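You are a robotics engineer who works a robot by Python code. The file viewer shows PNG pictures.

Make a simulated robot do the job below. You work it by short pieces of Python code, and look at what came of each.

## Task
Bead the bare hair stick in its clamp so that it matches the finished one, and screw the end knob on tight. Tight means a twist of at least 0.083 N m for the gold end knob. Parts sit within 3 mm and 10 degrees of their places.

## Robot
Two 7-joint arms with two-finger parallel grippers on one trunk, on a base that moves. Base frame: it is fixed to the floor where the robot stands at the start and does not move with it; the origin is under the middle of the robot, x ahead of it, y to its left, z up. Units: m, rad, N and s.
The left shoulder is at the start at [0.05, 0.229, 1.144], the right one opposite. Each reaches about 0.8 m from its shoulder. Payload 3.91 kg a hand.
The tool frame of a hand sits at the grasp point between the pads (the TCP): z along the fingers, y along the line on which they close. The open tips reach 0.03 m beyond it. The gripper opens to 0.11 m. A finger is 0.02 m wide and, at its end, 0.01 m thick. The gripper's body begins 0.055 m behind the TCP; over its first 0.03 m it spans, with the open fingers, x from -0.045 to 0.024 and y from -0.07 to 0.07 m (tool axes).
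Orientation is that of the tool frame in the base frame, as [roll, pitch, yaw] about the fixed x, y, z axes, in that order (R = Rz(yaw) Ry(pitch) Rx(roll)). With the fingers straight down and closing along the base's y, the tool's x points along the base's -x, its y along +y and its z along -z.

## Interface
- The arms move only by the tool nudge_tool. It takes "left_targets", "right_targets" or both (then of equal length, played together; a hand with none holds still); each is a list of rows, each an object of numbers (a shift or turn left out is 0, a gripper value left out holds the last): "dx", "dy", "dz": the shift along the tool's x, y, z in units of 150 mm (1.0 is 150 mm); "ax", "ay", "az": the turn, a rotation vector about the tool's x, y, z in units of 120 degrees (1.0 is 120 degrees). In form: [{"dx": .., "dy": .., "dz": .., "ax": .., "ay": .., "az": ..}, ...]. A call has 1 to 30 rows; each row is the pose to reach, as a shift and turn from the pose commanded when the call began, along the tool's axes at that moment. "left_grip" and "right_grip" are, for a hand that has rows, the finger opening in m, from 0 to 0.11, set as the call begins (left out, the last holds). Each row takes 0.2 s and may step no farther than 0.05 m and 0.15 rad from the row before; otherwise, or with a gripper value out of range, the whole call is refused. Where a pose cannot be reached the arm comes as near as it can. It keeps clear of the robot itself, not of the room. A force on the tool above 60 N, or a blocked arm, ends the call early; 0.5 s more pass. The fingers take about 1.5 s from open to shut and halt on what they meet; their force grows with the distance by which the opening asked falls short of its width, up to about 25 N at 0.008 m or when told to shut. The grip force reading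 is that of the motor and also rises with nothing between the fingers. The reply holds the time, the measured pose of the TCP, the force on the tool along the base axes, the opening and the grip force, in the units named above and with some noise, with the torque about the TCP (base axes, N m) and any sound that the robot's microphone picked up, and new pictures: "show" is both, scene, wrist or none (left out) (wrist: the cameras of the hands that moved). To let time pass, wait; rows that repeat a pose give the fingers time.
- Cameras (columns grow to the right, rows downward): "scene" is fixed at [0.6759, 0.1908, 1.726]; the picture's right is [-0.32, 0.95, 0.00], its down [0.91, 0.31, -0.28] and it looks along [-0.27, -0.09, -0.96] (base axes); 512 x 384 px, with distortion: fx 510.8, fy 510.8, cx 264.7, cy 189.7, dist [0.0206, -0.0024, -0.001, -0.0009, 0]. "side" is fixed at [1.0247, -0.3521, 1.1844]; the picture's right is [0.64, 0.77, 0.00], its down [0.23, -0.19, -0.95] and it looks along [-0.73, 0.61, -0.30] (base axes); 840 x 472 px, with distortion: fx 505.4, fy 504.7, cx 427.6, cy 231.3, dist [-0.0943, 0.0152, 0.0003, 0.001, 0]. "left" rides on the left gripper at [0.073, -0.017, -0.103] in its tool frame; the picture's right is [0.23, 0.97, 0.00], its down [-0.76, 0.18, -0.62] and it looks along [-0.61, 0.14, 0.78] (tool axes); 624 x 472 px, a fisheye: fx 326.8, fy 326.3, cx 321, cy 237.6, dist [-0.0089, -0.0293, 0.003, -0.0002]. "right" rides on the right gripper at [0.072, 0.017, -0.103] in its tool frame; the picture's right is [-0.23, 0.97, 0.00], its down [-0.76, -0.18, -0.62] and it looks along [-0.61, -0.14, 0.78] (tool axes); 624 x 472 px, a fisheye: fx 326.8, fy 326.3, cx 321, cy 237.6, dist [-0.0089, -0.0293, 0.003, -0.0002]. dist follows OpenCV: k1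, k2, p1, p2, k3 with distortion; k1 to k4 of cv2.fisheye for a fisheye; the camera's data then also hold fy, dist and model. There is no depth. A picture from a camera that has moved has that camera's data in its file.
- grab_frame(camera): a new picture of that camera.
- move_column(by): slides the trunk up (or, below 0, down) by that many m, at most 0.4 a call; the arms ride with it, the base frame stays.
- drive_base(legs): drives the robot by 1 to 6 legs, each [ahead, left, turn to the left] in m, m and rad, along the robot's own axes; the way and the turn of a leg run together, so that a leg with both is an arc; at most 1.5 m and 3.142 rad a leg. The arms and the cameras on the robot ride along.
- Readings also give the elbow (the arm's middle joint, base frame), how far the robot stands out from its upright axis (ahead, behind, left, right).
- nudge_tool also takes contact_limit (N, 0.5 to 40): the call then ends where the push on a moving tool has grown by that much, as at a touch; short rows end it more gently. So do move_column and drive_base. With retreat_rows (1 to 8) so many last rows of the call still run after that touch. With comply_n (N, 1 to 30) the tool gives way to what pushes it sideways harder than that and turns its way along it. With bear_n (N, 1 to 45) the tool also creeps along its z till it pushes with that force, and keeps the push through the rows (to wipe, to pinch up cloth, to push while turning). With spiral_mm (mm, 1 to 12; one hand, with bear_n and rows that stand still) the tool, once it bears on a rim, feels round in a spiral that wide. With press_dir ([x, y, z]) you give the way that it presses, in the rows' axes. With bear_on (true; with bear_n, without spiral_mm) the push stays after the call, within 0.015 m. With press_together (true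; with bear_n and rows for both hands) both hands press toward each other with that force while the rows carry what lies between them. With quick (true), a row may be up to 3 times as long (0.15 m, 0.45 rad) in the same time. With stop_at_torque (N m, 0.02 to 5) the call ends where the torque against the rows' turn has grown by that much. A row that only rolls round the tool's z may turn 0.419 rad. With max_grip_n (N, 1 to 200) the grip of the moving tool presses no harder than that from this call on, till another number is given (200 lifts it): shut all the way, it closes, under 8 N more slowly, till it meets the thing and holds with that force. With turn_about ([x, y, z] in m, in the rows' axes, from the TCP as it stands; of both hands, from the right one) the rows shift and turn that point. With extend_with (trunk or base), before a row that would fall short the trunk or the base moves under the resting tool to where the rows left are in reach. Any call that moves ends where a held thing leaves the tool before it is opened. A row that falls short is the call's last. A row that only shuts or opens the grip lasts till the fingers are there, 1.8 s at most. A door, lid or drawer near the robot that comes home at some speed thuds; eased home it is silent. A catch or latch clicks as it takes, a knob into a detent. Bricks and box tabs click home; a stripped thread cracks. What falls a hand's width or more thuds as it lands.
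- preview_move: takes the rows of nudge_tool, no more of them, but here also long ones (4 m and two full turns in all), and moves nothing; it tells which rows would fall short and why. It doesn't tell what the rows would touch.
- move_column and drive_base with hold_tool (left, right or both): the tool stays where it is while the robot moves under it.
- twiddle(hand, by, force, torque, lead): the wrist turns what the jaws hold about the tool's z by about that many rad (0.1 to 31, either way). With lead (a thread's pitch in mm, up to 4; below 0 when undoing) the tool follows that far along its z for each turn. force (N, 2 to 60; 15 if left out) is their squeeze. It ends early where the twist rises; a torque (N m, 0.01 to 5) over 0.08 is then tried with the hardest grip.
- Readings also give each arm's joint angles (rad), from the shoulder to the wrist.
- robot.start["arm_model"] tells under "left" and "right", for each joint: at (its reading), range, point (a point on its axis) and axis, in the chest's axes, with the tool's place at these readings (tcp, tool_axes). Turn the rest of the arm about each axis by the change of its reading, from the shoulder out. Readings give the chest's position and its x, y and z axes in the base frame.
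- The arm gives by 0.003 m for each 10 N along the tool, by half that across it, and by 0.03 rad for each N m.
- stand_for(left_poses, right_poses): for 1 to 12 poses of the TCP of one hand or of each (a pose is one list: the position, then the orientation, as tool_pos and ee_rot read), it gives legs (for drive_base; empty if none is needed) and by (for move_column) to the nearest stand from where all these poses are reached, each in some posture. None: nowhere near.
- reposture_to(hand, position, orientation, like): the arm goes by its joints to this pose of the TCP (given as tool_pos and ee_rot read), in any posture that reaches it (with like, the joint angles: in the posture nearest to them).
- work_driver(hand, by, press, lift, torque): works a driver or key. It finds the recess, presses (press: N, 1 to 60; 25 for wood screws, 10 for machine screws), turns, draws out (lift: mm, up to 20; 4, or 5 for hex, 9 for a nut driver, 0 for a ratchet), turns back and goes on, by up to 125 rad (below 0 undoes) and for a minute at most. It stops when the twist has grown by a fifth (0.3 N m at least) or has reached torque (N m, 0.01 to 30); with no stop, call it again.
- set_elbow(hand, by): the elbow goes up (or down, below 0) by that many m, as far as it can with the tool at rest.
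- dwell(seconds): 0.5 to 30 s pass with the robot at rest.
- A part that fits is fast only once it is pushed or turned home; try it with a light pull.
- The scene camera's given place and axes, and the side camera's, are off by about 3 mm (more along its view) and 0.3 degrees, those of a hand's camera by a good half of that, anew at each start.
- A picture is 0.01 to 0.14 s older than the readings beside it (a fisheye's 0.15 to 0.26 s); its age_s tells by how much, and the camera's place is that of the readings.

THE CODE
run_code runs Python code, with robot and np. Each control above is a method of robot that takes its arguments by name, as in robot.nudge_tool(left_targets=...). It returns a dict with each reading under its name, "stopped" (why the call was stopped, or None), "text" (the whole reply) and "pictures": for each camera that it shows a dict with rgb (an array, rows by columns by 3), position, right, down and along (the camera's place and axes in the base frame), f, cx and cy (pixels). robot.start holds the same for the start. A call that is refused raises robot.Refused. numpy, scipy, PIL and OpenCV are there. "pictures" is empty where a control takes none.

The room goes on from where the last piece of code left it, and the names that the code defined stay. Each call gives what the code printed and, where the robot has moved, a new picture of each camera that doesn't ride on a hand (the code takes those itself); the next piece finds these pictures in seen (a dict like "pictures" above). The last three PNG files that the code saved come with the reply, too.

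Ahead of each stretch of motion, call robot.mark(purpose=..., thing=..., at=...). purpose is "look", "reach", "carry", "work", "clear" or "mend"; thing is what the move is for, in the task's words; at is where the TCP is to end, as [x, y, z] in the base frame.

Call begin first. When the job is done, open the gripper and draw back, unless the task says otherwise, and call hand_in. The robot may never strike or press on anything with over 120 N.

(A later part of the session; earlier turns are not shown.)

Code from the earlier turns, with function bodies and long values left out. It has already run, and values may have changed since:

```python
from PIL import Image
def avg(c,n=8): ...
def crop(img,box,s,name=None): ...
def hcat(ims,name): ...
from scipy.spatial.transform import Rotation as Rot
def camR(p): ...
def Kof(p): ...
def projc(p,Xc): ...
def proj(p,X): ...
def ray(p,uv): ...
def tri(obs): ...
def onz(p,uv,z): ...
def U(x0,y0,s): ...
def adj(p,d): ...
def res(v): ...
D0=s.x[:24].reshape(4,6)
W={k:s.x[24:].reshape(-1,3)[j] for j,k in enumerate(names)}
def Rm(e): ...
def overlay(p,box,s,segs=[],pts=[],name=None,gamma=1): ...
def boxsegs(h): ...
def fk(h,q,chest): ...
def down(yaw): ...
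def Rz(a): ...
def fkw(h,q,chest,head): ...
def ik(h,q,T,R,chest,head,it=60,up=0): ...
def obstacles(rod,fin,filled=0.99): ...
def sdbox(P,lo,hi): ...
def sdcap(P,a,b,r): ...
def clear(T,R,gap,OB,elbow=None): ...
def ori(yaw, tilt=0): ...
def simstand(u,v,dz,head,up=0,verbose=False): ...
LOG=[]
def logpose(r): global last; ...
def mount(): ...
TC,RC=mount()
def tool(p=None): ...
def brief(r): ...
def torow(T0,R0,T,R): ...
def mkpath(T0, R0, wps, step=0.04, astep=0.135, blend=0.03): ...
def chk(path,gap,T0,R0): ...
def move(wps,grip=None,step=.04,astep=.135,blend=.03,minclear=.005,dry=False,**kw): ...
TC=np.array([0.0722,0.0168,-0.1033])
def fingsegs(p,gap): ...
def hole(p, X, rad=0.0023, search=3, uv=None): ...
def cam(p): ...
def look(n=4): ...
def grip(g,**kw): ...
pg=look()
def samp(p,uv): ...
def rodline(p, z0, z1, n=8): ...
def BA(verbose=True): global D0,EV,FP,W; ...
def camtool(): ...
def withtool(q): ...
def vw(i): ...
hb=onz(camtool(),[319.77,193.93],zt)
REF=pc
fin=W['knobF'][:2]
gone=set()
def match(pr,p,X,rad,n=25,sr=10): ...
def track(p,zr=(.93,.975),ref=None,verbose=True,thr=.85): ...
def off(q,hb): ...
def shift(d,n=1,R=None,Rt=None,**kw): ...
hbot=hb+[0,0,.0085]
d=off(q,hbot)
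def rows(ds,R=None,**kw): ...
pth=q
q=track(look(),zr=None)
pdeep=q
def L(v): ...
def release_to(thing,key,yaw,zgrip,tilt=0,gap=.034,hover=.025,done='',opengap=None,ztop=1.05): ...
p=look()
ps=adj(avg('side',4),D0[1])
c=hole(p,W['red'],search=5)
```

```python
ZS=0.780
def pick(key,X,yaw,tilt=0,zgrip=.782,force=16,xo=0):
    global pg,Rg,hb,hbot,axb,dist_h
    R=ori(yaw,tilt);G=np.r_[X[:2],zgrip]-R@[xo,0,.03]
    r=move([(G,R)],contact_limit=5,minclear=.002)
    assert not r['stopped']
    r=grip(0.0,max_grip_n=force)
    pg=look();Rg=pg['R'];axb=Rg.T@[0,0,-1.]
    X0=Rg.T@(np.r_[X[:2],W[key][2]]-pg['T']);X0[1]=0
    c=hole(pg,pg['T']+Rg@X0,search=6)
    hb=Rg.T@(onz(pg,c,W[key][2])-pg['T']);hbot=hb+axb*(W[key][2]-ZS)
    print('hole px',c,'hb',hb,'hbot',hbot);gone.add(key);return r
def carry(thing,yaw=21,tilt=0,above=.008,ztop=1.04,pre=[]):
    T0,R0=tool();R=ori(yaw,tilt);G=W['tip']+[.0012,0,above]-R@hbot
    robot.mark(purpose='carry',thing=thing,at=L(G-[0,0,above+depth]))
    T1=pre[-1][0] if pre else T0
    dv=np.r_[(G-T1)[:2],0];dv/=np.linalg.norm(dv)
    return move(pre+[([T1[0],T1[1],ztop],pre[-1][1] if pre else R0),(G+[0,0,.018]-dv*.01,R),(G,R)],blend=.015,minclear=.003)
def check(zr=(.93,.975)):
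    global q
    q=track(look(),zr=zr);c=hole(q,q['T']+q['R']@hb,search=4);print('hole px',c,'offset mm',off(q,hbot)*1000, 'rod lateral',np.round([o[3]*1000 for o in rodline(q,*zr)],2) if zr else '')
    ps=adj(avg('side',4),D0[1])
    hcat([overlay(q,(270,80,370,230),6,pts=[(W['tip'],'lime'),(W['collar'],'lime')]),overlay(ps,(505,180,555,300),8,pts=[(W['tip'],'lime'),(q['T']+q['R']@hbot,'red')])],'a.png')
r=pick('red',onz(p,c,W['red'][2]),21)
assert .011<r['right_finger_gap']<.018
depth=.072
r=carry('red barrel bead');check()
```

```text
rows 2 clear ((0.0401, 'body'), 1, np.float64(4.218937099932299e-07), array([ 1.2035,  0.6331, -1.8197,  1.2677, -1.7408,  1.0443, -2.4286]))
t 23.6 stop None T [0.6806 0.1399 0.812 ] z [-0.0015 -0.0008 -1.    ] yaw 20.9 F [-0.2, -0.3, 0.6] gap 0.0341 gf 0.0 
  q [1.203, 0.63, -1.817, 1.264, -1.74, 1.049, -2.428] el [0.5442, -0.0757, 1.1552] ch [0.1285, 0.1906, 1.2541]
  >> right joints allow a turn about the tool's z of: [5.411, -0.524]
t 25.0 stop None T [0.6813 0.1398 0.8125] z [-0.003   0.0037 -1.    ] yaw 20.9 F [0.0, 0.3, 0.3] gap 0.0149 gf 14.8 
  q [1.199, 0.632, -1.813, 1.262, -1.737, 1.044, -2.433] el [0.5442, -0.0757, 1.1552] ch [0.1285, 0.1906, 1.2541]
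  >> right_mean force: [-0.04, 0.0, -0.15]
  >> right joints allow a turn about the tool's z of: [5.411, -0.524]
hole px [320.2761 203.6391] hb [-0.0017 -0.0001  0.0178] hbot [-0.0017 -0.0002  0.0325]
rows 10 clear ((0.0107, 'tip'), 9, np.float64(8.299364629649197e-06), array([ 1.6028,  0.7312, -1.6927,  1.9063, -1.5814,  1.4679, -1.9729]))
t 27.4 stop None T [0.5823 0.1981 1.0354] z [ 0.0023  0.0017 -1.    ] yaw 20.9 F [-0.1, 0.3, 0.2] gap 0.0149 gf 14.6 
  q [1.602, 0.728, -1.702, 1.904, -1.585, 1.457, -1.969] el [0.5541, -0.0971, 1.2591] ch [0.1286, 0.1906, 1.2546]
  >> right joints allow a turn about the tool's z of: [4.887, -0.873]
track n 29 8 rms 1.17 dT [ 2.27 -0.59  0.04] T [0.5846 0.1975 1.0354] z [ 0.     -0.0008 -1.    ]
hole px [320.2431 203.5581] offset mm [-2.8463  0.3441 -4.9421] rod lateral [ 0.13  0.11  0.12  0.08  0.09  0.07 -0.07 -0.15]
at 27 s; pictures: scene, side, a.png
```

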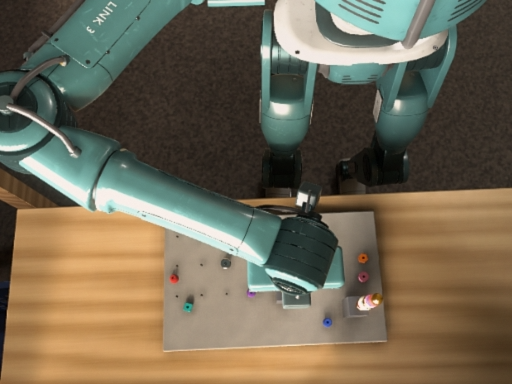

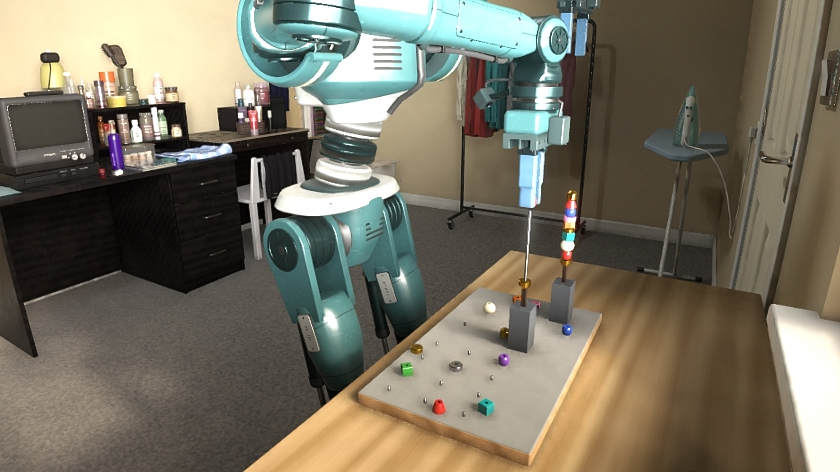

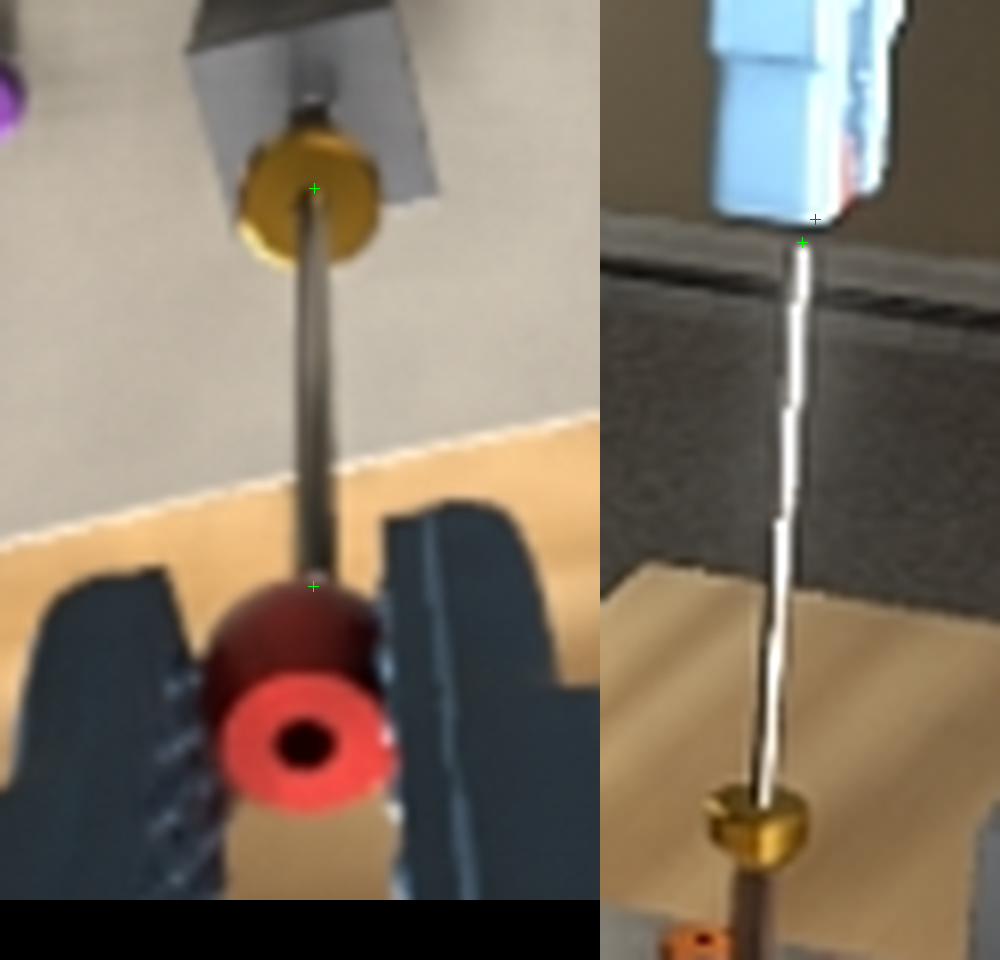

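```python
def thread(bias=[.0004,.0001],deep=.019):
    d=off(q,hbot);d[:2]+=bias;z=d[2]
    zs=[(z+.002)*.5,z+.002,z+.0005,z-.0015,z-.004,z-.008,z-deep]
    return rows([[d[0],d[1],k] for k in zs],R=q['R'],contact_limit=3)
r=thread();check((.92,.955))
```

```text
t 29.2 stop stopped in row 6 (right hand): the force on the tool changed by as much as was asked; the commanded pose now lies on the row's line, as far along as the tool got T [0.5796 0.2003 1.0295] z [ 0.0016  0.0036 -1.    ] yaw 21.0 F [-0.2, 0.5, -0.1] gap 0.0149 gf 14.9 
  q [1.588, 0.726, -1.705, 1.911, -1.6, 1.447, -1.958] el [0.5554, -0.0991, 1.2544] ch [0.1284, 0.1906, 1.2545]
  >> right joints allow a turn about the tool's z of: [4.887, -1.047]
  >> stopped in row 6 (right hand): the force on the tool changed by as much as was asked; the commanded pose now lies on the row's line, as far along as the tool got
track n 29 8 rms 1.41 dT [ 0.47 -0.91 -1.71] T [0.5801 0.1994 1.0277] z [ 0.0013  0.0029 -1.    ]
hole px [320.2575 203.5933] offset mm [ 1.6042 -1.6966  2.7427] rod lateral [ 0.12  0.09  0.05 -0.   -0.03 -0.06 -0.09  0.12]
at 29 s; pictures: scene, side, a.png
```

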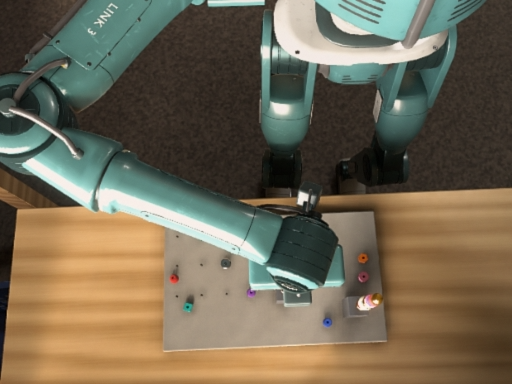

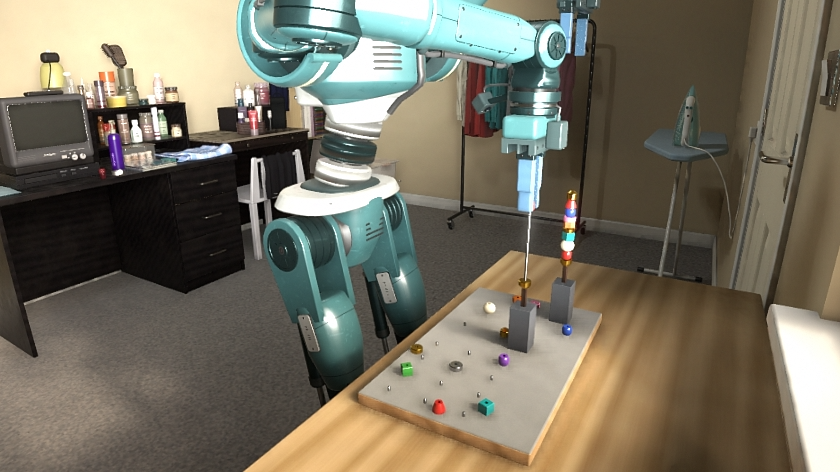

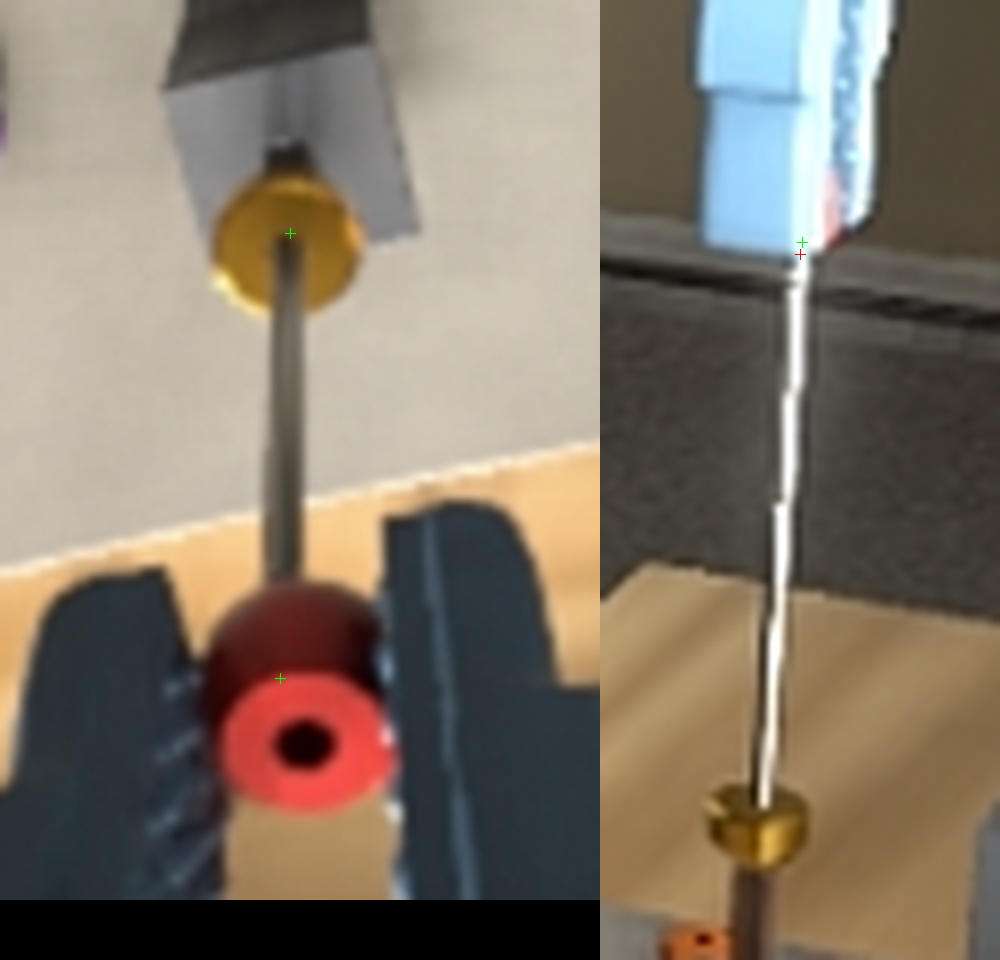

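```python
q=track(look(),zr=(.92,.955));print(off(q,hbot)*1000)
dx,dy=.0012,-.0012
r=rows([[dx*.5,dy*.5,.0012],[dx,dy,.0012],[dx,dy,0],[dx,dy,-.002],[dx,dy,-.004],[dx,dy,-.008],[dx,dy,-.019]],R=q['R'],contact_limit=3)
check((.92,.955))
```

```text
track n 29 8 rms 1.41 dT [ 0.47 -0.91 -1.71] T [0.5801 0.1994 1.0277] z [ 0.0013  0.0029 -1.    ]
[ 1.6029 -1.6971  2.7424]
t 31.3 stop None T [0.5805 0.1989 1.0112] z [ 0.0047  0.0024 -1.    ] yaw 20.9 F [2.7, -0.4, 0.5] gap 0.0149 gf 14.9 
  q [1.555, 0.723, -1.724, 1.904, -1.641, 1.417, -1.957] el [0.5525, -0.099, 1.2471] ch [0.1287, 0.1906, 1.2545]
  >> right joints allow a turn about the tool's z of: [4.887, -1.047]
track n 29 8 rms 2.12 dT [-0.59 -1.01 -1.11] T [0.5799 0.1979 1.0101] z [ 0.0046  0.0048 -1.    ]
hole px [319.929  203.8492] offset mm [ 1.619  -0.2667 20.4085] rod lateral [ 0.23  0.03 -0.   -0.01 -0.04 -0.07 -0.09 -0.12]
at 31 s; pictures: scene, side, a.png
```

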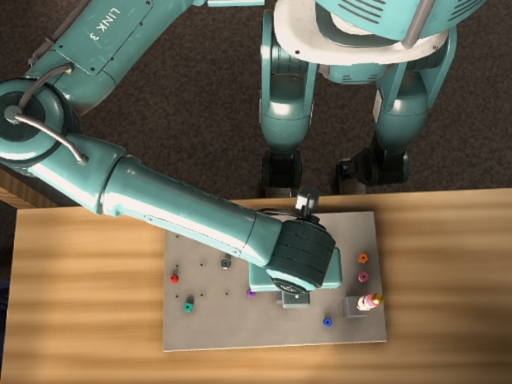

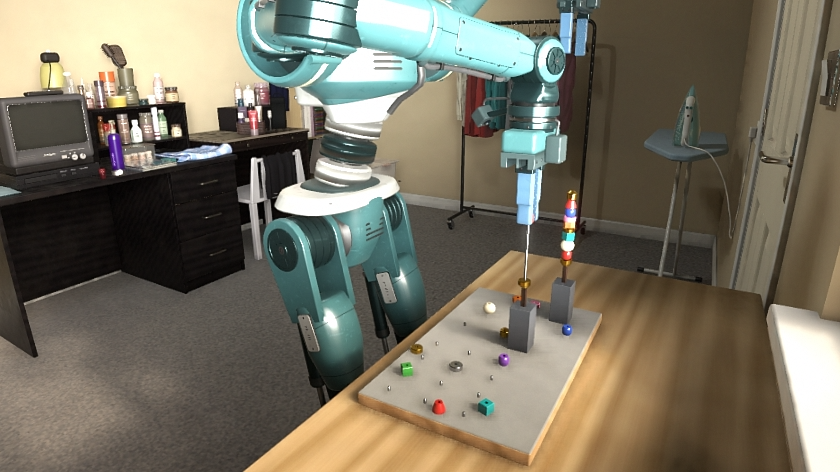

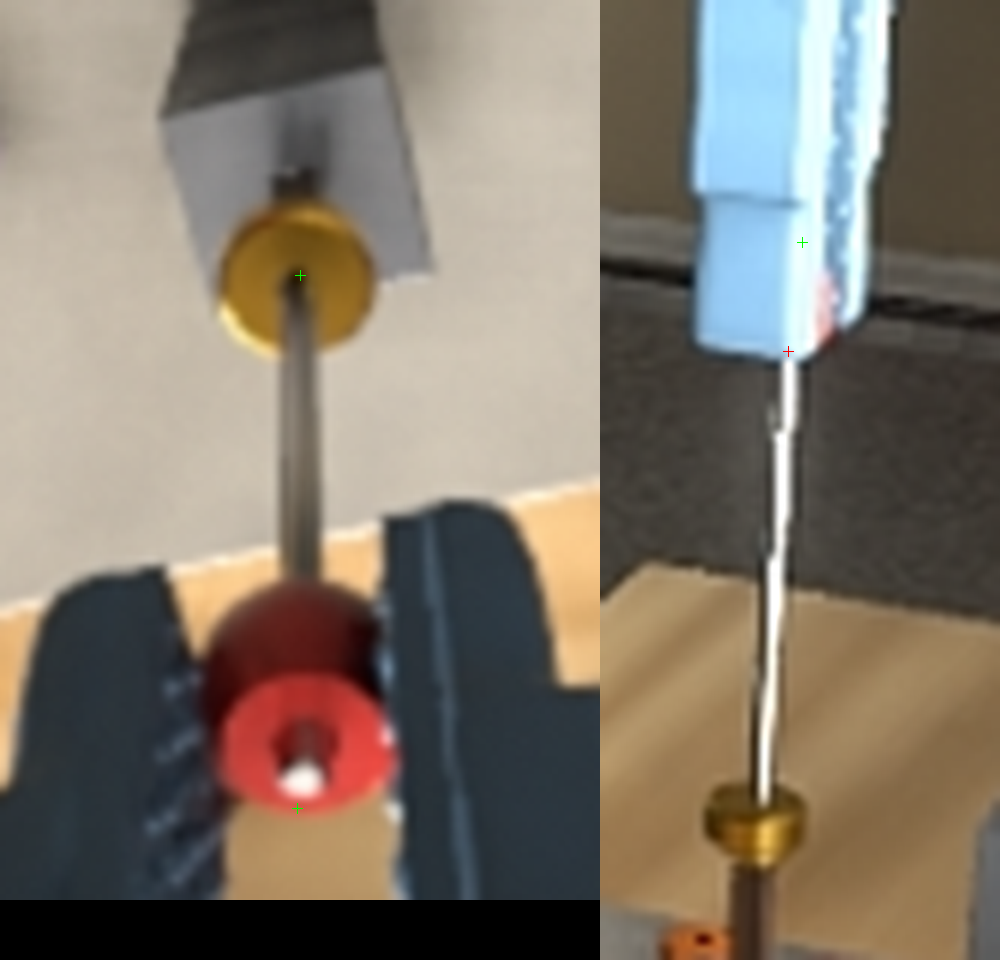

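```python
tip0=W['tip'].copy()
W['tip']=onz(REF,proj(REF,tip0)[0],0.9963);print(W['tip'])
def slide(zbot,gain=.8):
    d=off(q,hbot);zb=(q['T']+q['R']@hbot)[2];dz=max(zbot-zb,0.957-q['T'][2])
    n=max(2,int(np.ceil(-dz/.025)))
    return rows([[d[0]*gain,d[1]*gain,dz*k] for k in np.r_[.5/n,np.arange(1,n+1)/n]],R=q['R'],contact_limit=6)
r=slide(.896)
assert not r['stopped']
q=track(look(),zr=None);print(off(q,hbot)*1000)
OB=obstacles(W['tip'],W['knobF'],filled=.906)
r=release_to('white round bead','white',21,.783,done='red barrel bead',gap=.038)
p=look()
ps=adj(avg('side',4),D0[1])
c=hole(p,W['white'],search=5);print(c,onz(p,c,W['white'][2]))
hcat([overlay(p,(200,0,624,300),3,pts=[(W[k],'lime') for k in W]),overlay(ps,(505,200,555,310),8,pts=[(W['tip'],'lime')])],'a.png')
```

```text
[0.5841 0.1983 0.9963]
t 33.9 stop None T [0.5818 0.1984 0.9578] z [ 0.0009  0.0032 -1.    ] yaw 20.9 F [0.0, -0.2, 0.2] gap 0.0149 gf 14.0 
  q [1.457, 0.702, -1.772, 1.85, -1.735, 1.332, -1.967] el [0.5543, -0.0926, 1.2228] ch [0.1285, 0.1906, 1.2545]
  >> right joints allow a turn about the tool's z of: [5.061, -1.047]
track n 24 0 rms 1.87 dT [ 0.1  -0.57 -0.14] T [0.5819 0.1979 0.9577] z [ 0.0015  0.003  -1.    ]
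[ 0.5198 -0.0858 71.1549]
t 34.7 stop None T [0.5818 0.1985 0.9579] z [ 0.001  0.003 -1.   ] yaw 21.0 F [1.1, 0.4, 1.0] gap 0.038 gf 0.1 
  q [1.457, 0.702, -1.77, 1.85, -1.735, 1.332, -1.967] el [0.5543, -0.0926, 1.2228] ch [0.1285, 0.1906, 1.2545]
  >> right_mean force: [-0.22, -0.13, -0.08]
  >> right joints allow a turn about the tool's z of: [5.061, -1.047]
rows 12 clear ((0.0159, 'tip'), 0, np.float64(7.700686865841355e-06), array([ 1.234 ,  0.4405, -1.9561,  1.8463, -2.0431,  1.1748, -1.584 ]))
t 37.6 stop None T [0.4756 0.2422 0.8373] z [-0.0022 -0.0001 -1.    ] yaw 21.0 F [0.4, -0.5, -0.6] gap 0.038 gf 0.1 
  q [1.241, 0.445, -1.962, 1.838, -2.033, 1.164, -1.597] el [0.5464, -0.0201, 1.1568] ch [0.1283, 0.1905, 1.254]
  >> right joints allow a turn about the tool's z of: [5.411, -1.571]
[327.6764 172.2974] [0.4719 0.2455 0.7985]
at 38 s; pictures: scene, side, a.png
```

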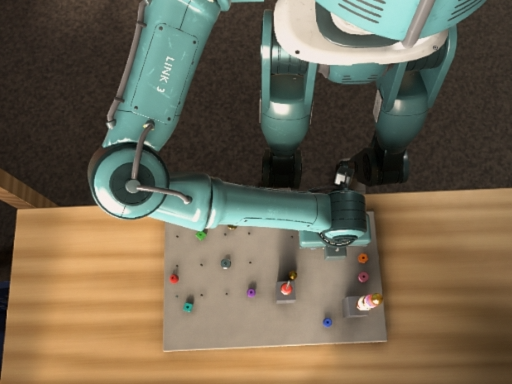

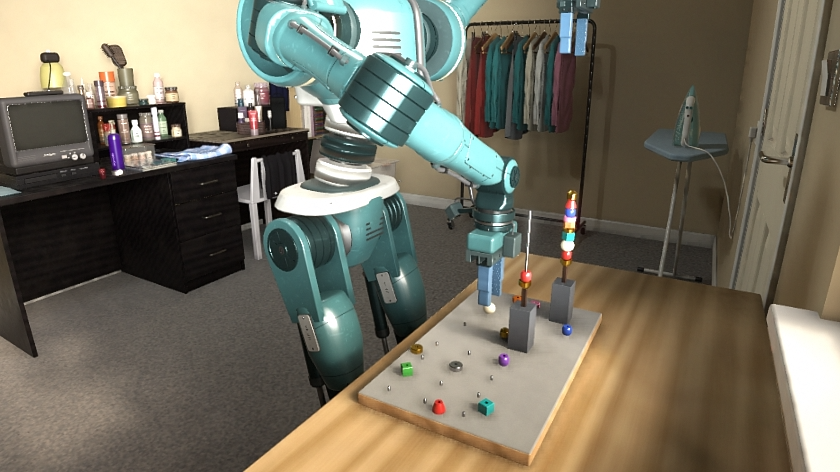

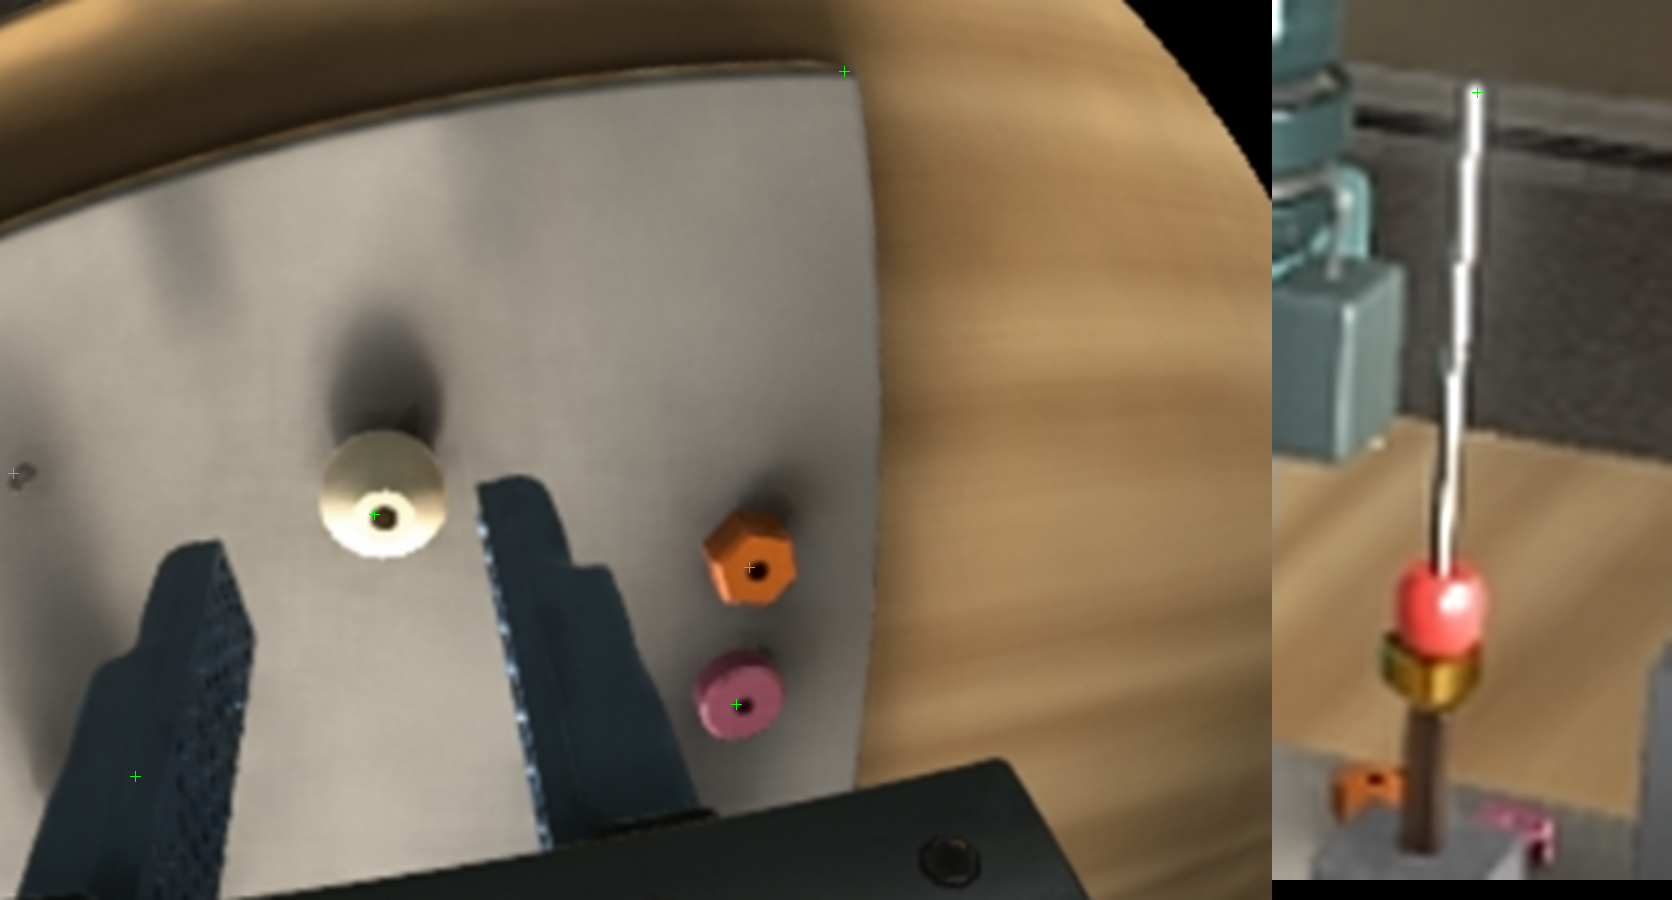

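```python
import time
g=robot.grab_frame(camera='right');print(g['text'],g['taken'],g['pictures']['right']['age_s'])
p1=look();print(hole(p1,W['white'],search=5),p1['T'])
r=robot.dwell(seconds=0.5);brief(r);print(r['right_tool_pos'])
p=look();c=hole(p,W['white'],search=5);print(c,p['T']);pw=p
for a in LOG:
    R=a[3]@RC.T;print(((a[2]-R@TC-a[0])*1000).round(2),(Rot.from_matrix(R.T@a[1]).as_rotvec()*1000).round(1))
```

```text
taken  0.167
[327.6772 172.2982] [0.4756 0.2422 0.8373]
t 38.1 stop None T [0.4753 0.2418 0.8375] z [-0.0019  0.0002 -1.    ] yaw 20.9 F [0.5, 0.1, -0.6] gap 0.038 gf 0.1 
  q [1.241, 0.447, -1.962, 1.84, -2.035, 1.164, -1.595] el [0.5506, -0.0199, 1.1553] ch [0.1283, 0.1905, 1.254]
  >> right_mean force: [-0.09, 0.08, -0.04]
[0.4762, 0.2413, 0.8384]
[327.5362 172.4912] [0.4753 0.2418 0.8375]
[ 1.22 -1.   -0.5 ] [ 1.7 -0.   0.7]
[-0.48 -0.22  0.62] [-1.7  0.  -0.7]
[0.19 0.61 1.15] [ 0.4 -1.8  2.6]
[ 0.68  0.26 -1.57] [ 1.3 -0.9  3.8]
[ 0.69 -1.07 -0.83] [-3.  -0.8  1.7]
[ 0.54 -1.03 -0.9 ] [-1.6 -0.5  1.4]
[-0.49 -0.26 -1.83] [-0.2 -0.2  3.2]
[ 0.53  0.36 -0.42] [-0.7 -0.1  2.9]
[0.54 0.01 0.98] [0.7 1.6 3.5]
[ 0.91 -0.54 -0.2 ] [-1.8  1.2  2.2]
[ 1.17 -0.57 -0.27] [-1.5 -1.1  2.6]
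[-2.12 -1.3  -1.47] [-0.  -0.2 -0.4]
[-0.11 -1.01 -0.32] [-0.6 -0.7  1.3]
[ 0.33 -1.44  0.22] [ 0.9 -0.5  0.4]
[-1.82 -0.71 -0.71] [ 0.2 -0.2  2.8]
[-0.61  1.03  0.05] [ 2.2 -1.2  3.5]
[ 0.03 -0.26  0.97] [-0.1  1.3  1.7]
[-0.87 -0.86 -1.1 ] [ 1.  -0.   1.9]
[-0.76 -0.95 -1.09] [0.9 0.  2.1]
[-0.79  0.62 -0.96] [ 1.2 -1.1  2.2]
at 38 s; pictures: scene, side
```

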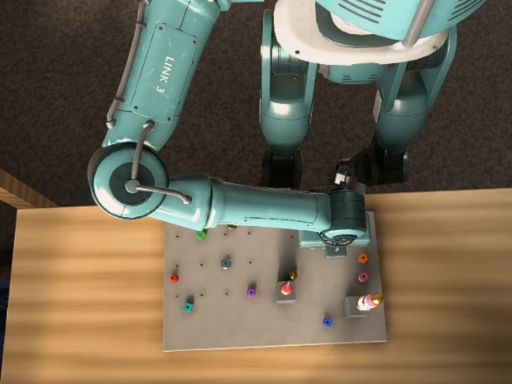

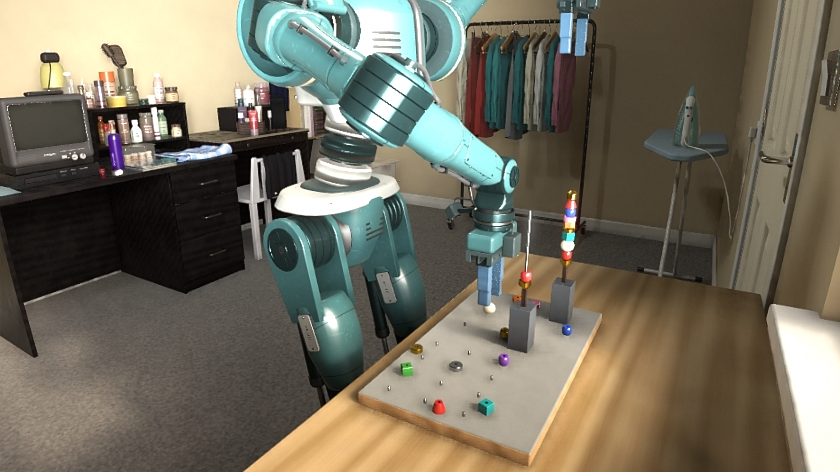

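```python
r=pick('white',onz(p,c,W['white'][2]),21,zgrip=.783,force=18)
assert .017<r['right_finger_gap']<.024
r=carry('white round bead',above=.009);check()
```

```text
rows 2 clear ((0.054, 'body'), 1, np.float64(2.823398913451896e-07), array([ 1.195 ,  0.4143, -1.9812,  1.7779, -2.0701,  1.1298, -1.5958]))
t 39.4 stop None T [0.4698 0.2463 0.8143] z [ 0.0005 -0.0007 -1.    ] yaw 20.9 F [-0.5, 0.0, 0.4] gap 0.038 gf 0.0 
  q [1.194, 0.408, -1.977, 1.78, -2.072, 1.136, -1.587] el [0.5463, -0.0121, 1.1379] ch [0.1283, 0.1906, 1.254]
  >> right joints allow a turn about the tool's z of: [5.236, -1.571]
t 41.0 stop None T [0.4697 0.2463 0.8142] z [ 0.0006 -0.0004 -1.    ] yaw 20.9 F [0.7, 0.9, -1.1] gap 0.0199 gf 14.7 
  q [1.194, 0.408, -1.979, 1.78, -2.072, 1.136, -1.587] el [0.5463, -0.0121, 1.1379] ch [0.1283, 0.1905, 1.254]
  >> right_mean force: [-0.1, -0.09, -0.02]
  >> right joints allow a turn about the tool's z of: [5.236, -1.571]
hole px [321.1548 206.7045] hb [-0.002   0.0002  0.0157] hbot [-0.002   0.0002  0.0342]
rows 10 clear ((0.0128, 'tip'), 9, np.float64(9.271432553545474e-06), array([ 1.6059,  0.7321, -1.6927,  1.9042, -1.5784,  1.4691, -1.9762]))
t 43.4 stop None T [0.5814 0.1987 1.0374] z [-0.0009 -0.0006 -1.    ] yaw 21.0 F [1.1, -0.1, 0.5] gap 0.0199 gf 15.4 
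  q [1.609, 0.726, -1.698, 1.906, -1.576, 1.464, -1.969] el [0.5545, -0.1005, 1.2619] ch [0.1287, 0.1905, 1.2521]
  >> right joints allow a turn about the tool's z of: [4.887, -1.047]
track n 29 8 rms 1.11 dT [-0.51  0.27 -1.13] T [0.5809 0.199  1.0363] z [-0.0034  0.0001 -1.    ]
hole px [321.0501 206.8442] offset mm [ 1.5809 -1.5981 -5.7434] rod lateral [-0.06 -0.12 -0.06  0.13  0.08  0.07  0.02 -0.04]
at 43 s; pictures: scene, side, a.png
```

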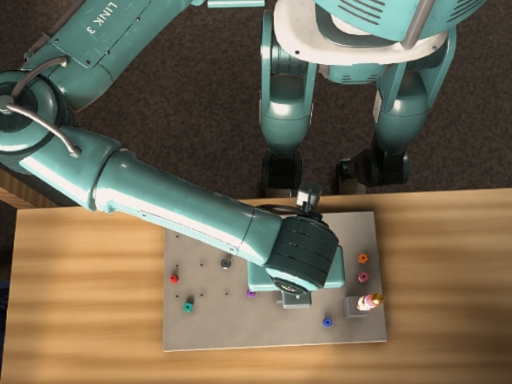

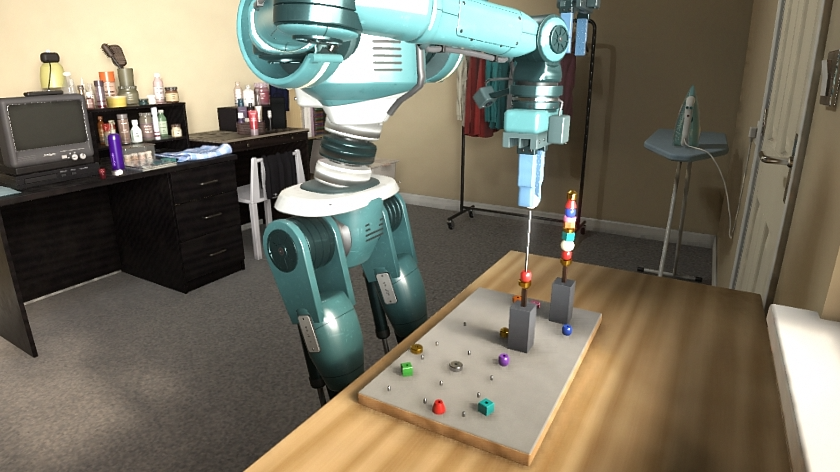

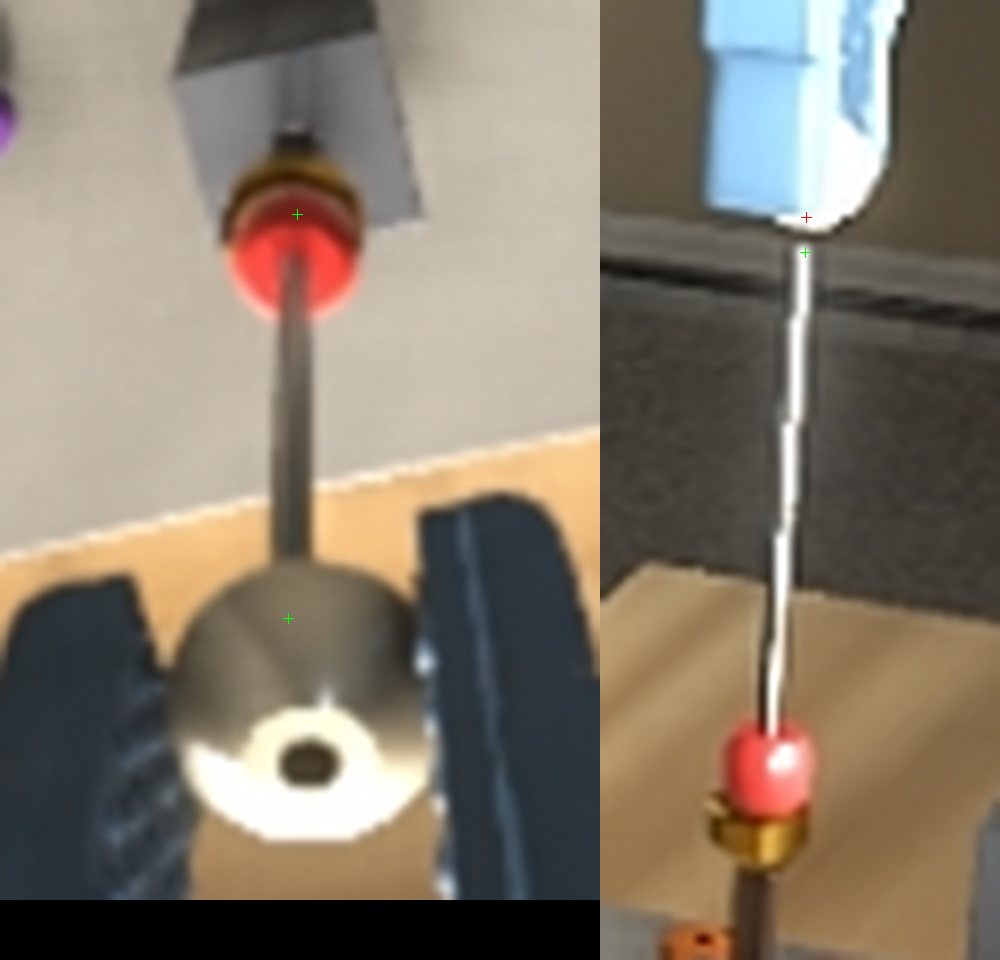

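```python
W['tip']=onz(REF,proj(REF,tip0)[0],0.9972)
def thread(gain=.7,deep=.019,bias=[0,0]):
    d=off(q,hbot);d[:2]=(d[:2]+bias)*gain;z=d[2];print('corr',d*1000)
    zs=[(z+.002)*.5,z+.002,z+.0005,z-.0015,z-.004,z-.008,z-deep]
    return rows([[d[0],d[1],k] for k in zs],R=q['R'],contact_limit=3.5)
r=thread(deep=.023);check((.925,.95))
```

```text
corr [ 0.8066 -1.146  -4.8434]
t 45.6 stop None T [0.5836 0.1973 1.011 ] z [ 0.0008 -0.0009 -1.    ] yaw 21.0 F [0.0, 0.2, 0.5] gap 0.0199 gf 14.5 
  q [1.56, 0.726, -1.724, 1.894, -1.628, 1.422, -1.972] el [0.5533, -0.0969, 1.2471] ch [0.1287, 0.1907, 1.2521]
  >> right joints allow a turn about the tool's z of: [4.887, -0.873]
track n 29 8 rms 2.09 dT [-0.01  0.32 -1.23] T [0.5836 0.1976 1.0098] z [-0.0024 -0.0047 -1.    ]
hole px [320.8825 206.2439] offset mm [-1.5522 -0.0485 21.632 ] rod lateral [ 0.18  0.13  0.07  0.03  0.01 -0.    0.02  0.01]
at 46 s; pictures: scene, side, a.png
```

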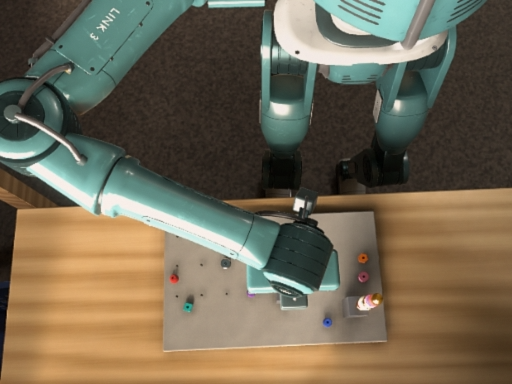

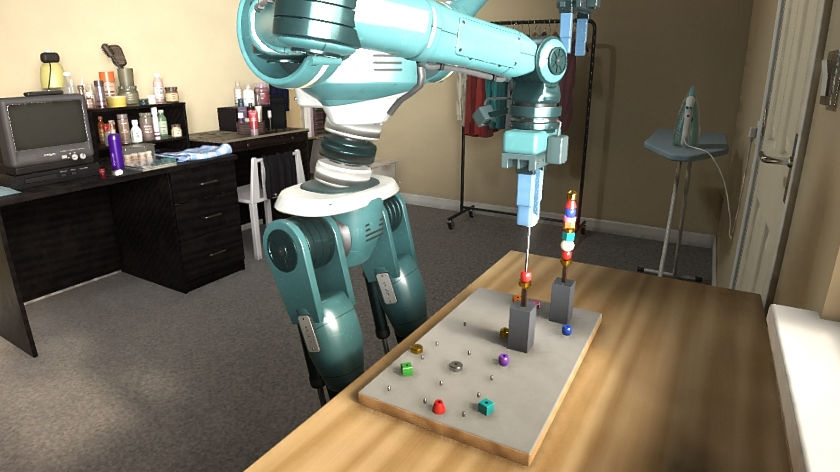

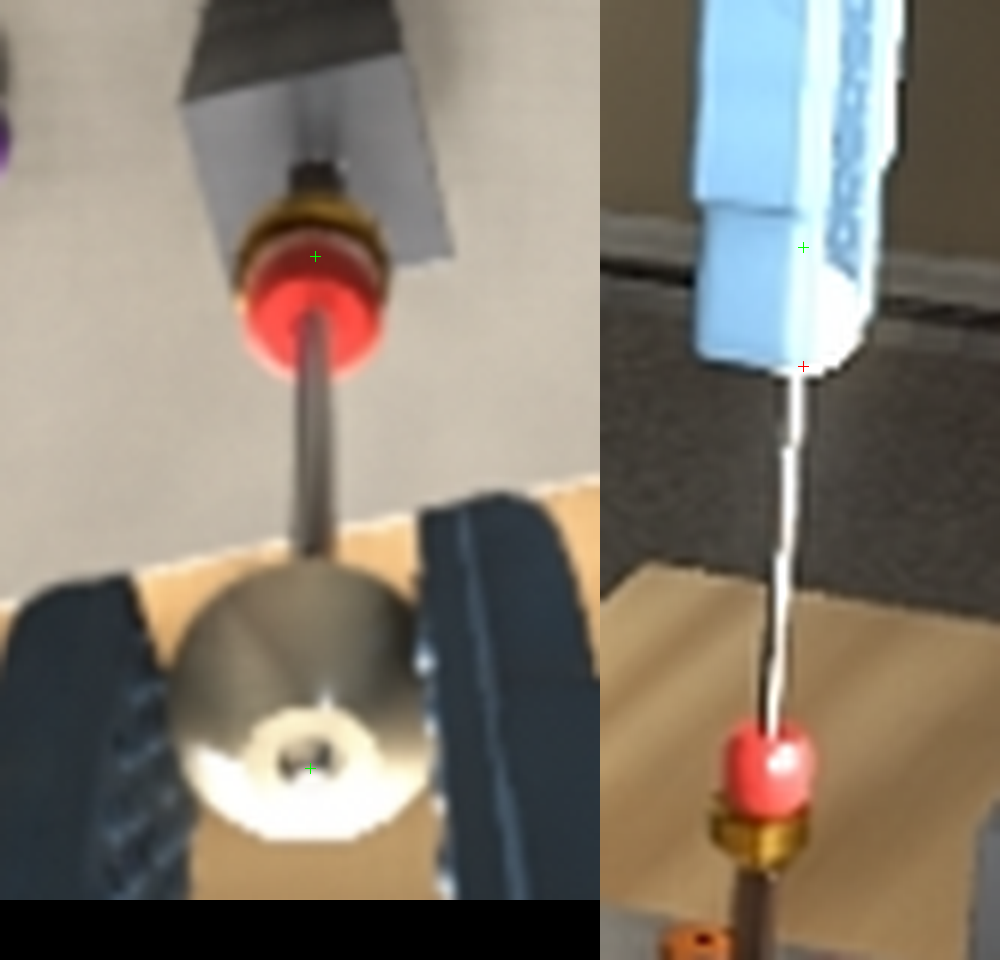

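```python
def ortho(p,X,half=.016,n=400):
    g=np.linspace(-half,half,n);G=np.array(X)+g[None,:,None]*[1.,0,0]-g[:,None,None]*[0,1.,0]
    uv=proj(p,G.reshape(-1,3)).reshape(n,n,2)
    return Image.fromarray(np.clip(samp(p,uv),0,255).astype(np.uint8))
hcat([ortho(REF,W['teal']),ortho(pdeep,W['teal']),ortho(pw,W['orange']),ortho(REF,W['orange'])],'a.png')
hcat([ortho(REF,np.r_[fin,.9235]),ortho(vw(6),np.r_[fin,.9235]),ortho(pth,np.r_[fin,.9235]),ortho(REF,np.r_[fin,.9455])],'b.png')
hcat([overlay(pdeep,(450,110,624,270),6),overlay(pth,(450,100,600,230),5)],'c.png')
```

```text
at 46 s; pictures: a.png, b.png, c.png
```

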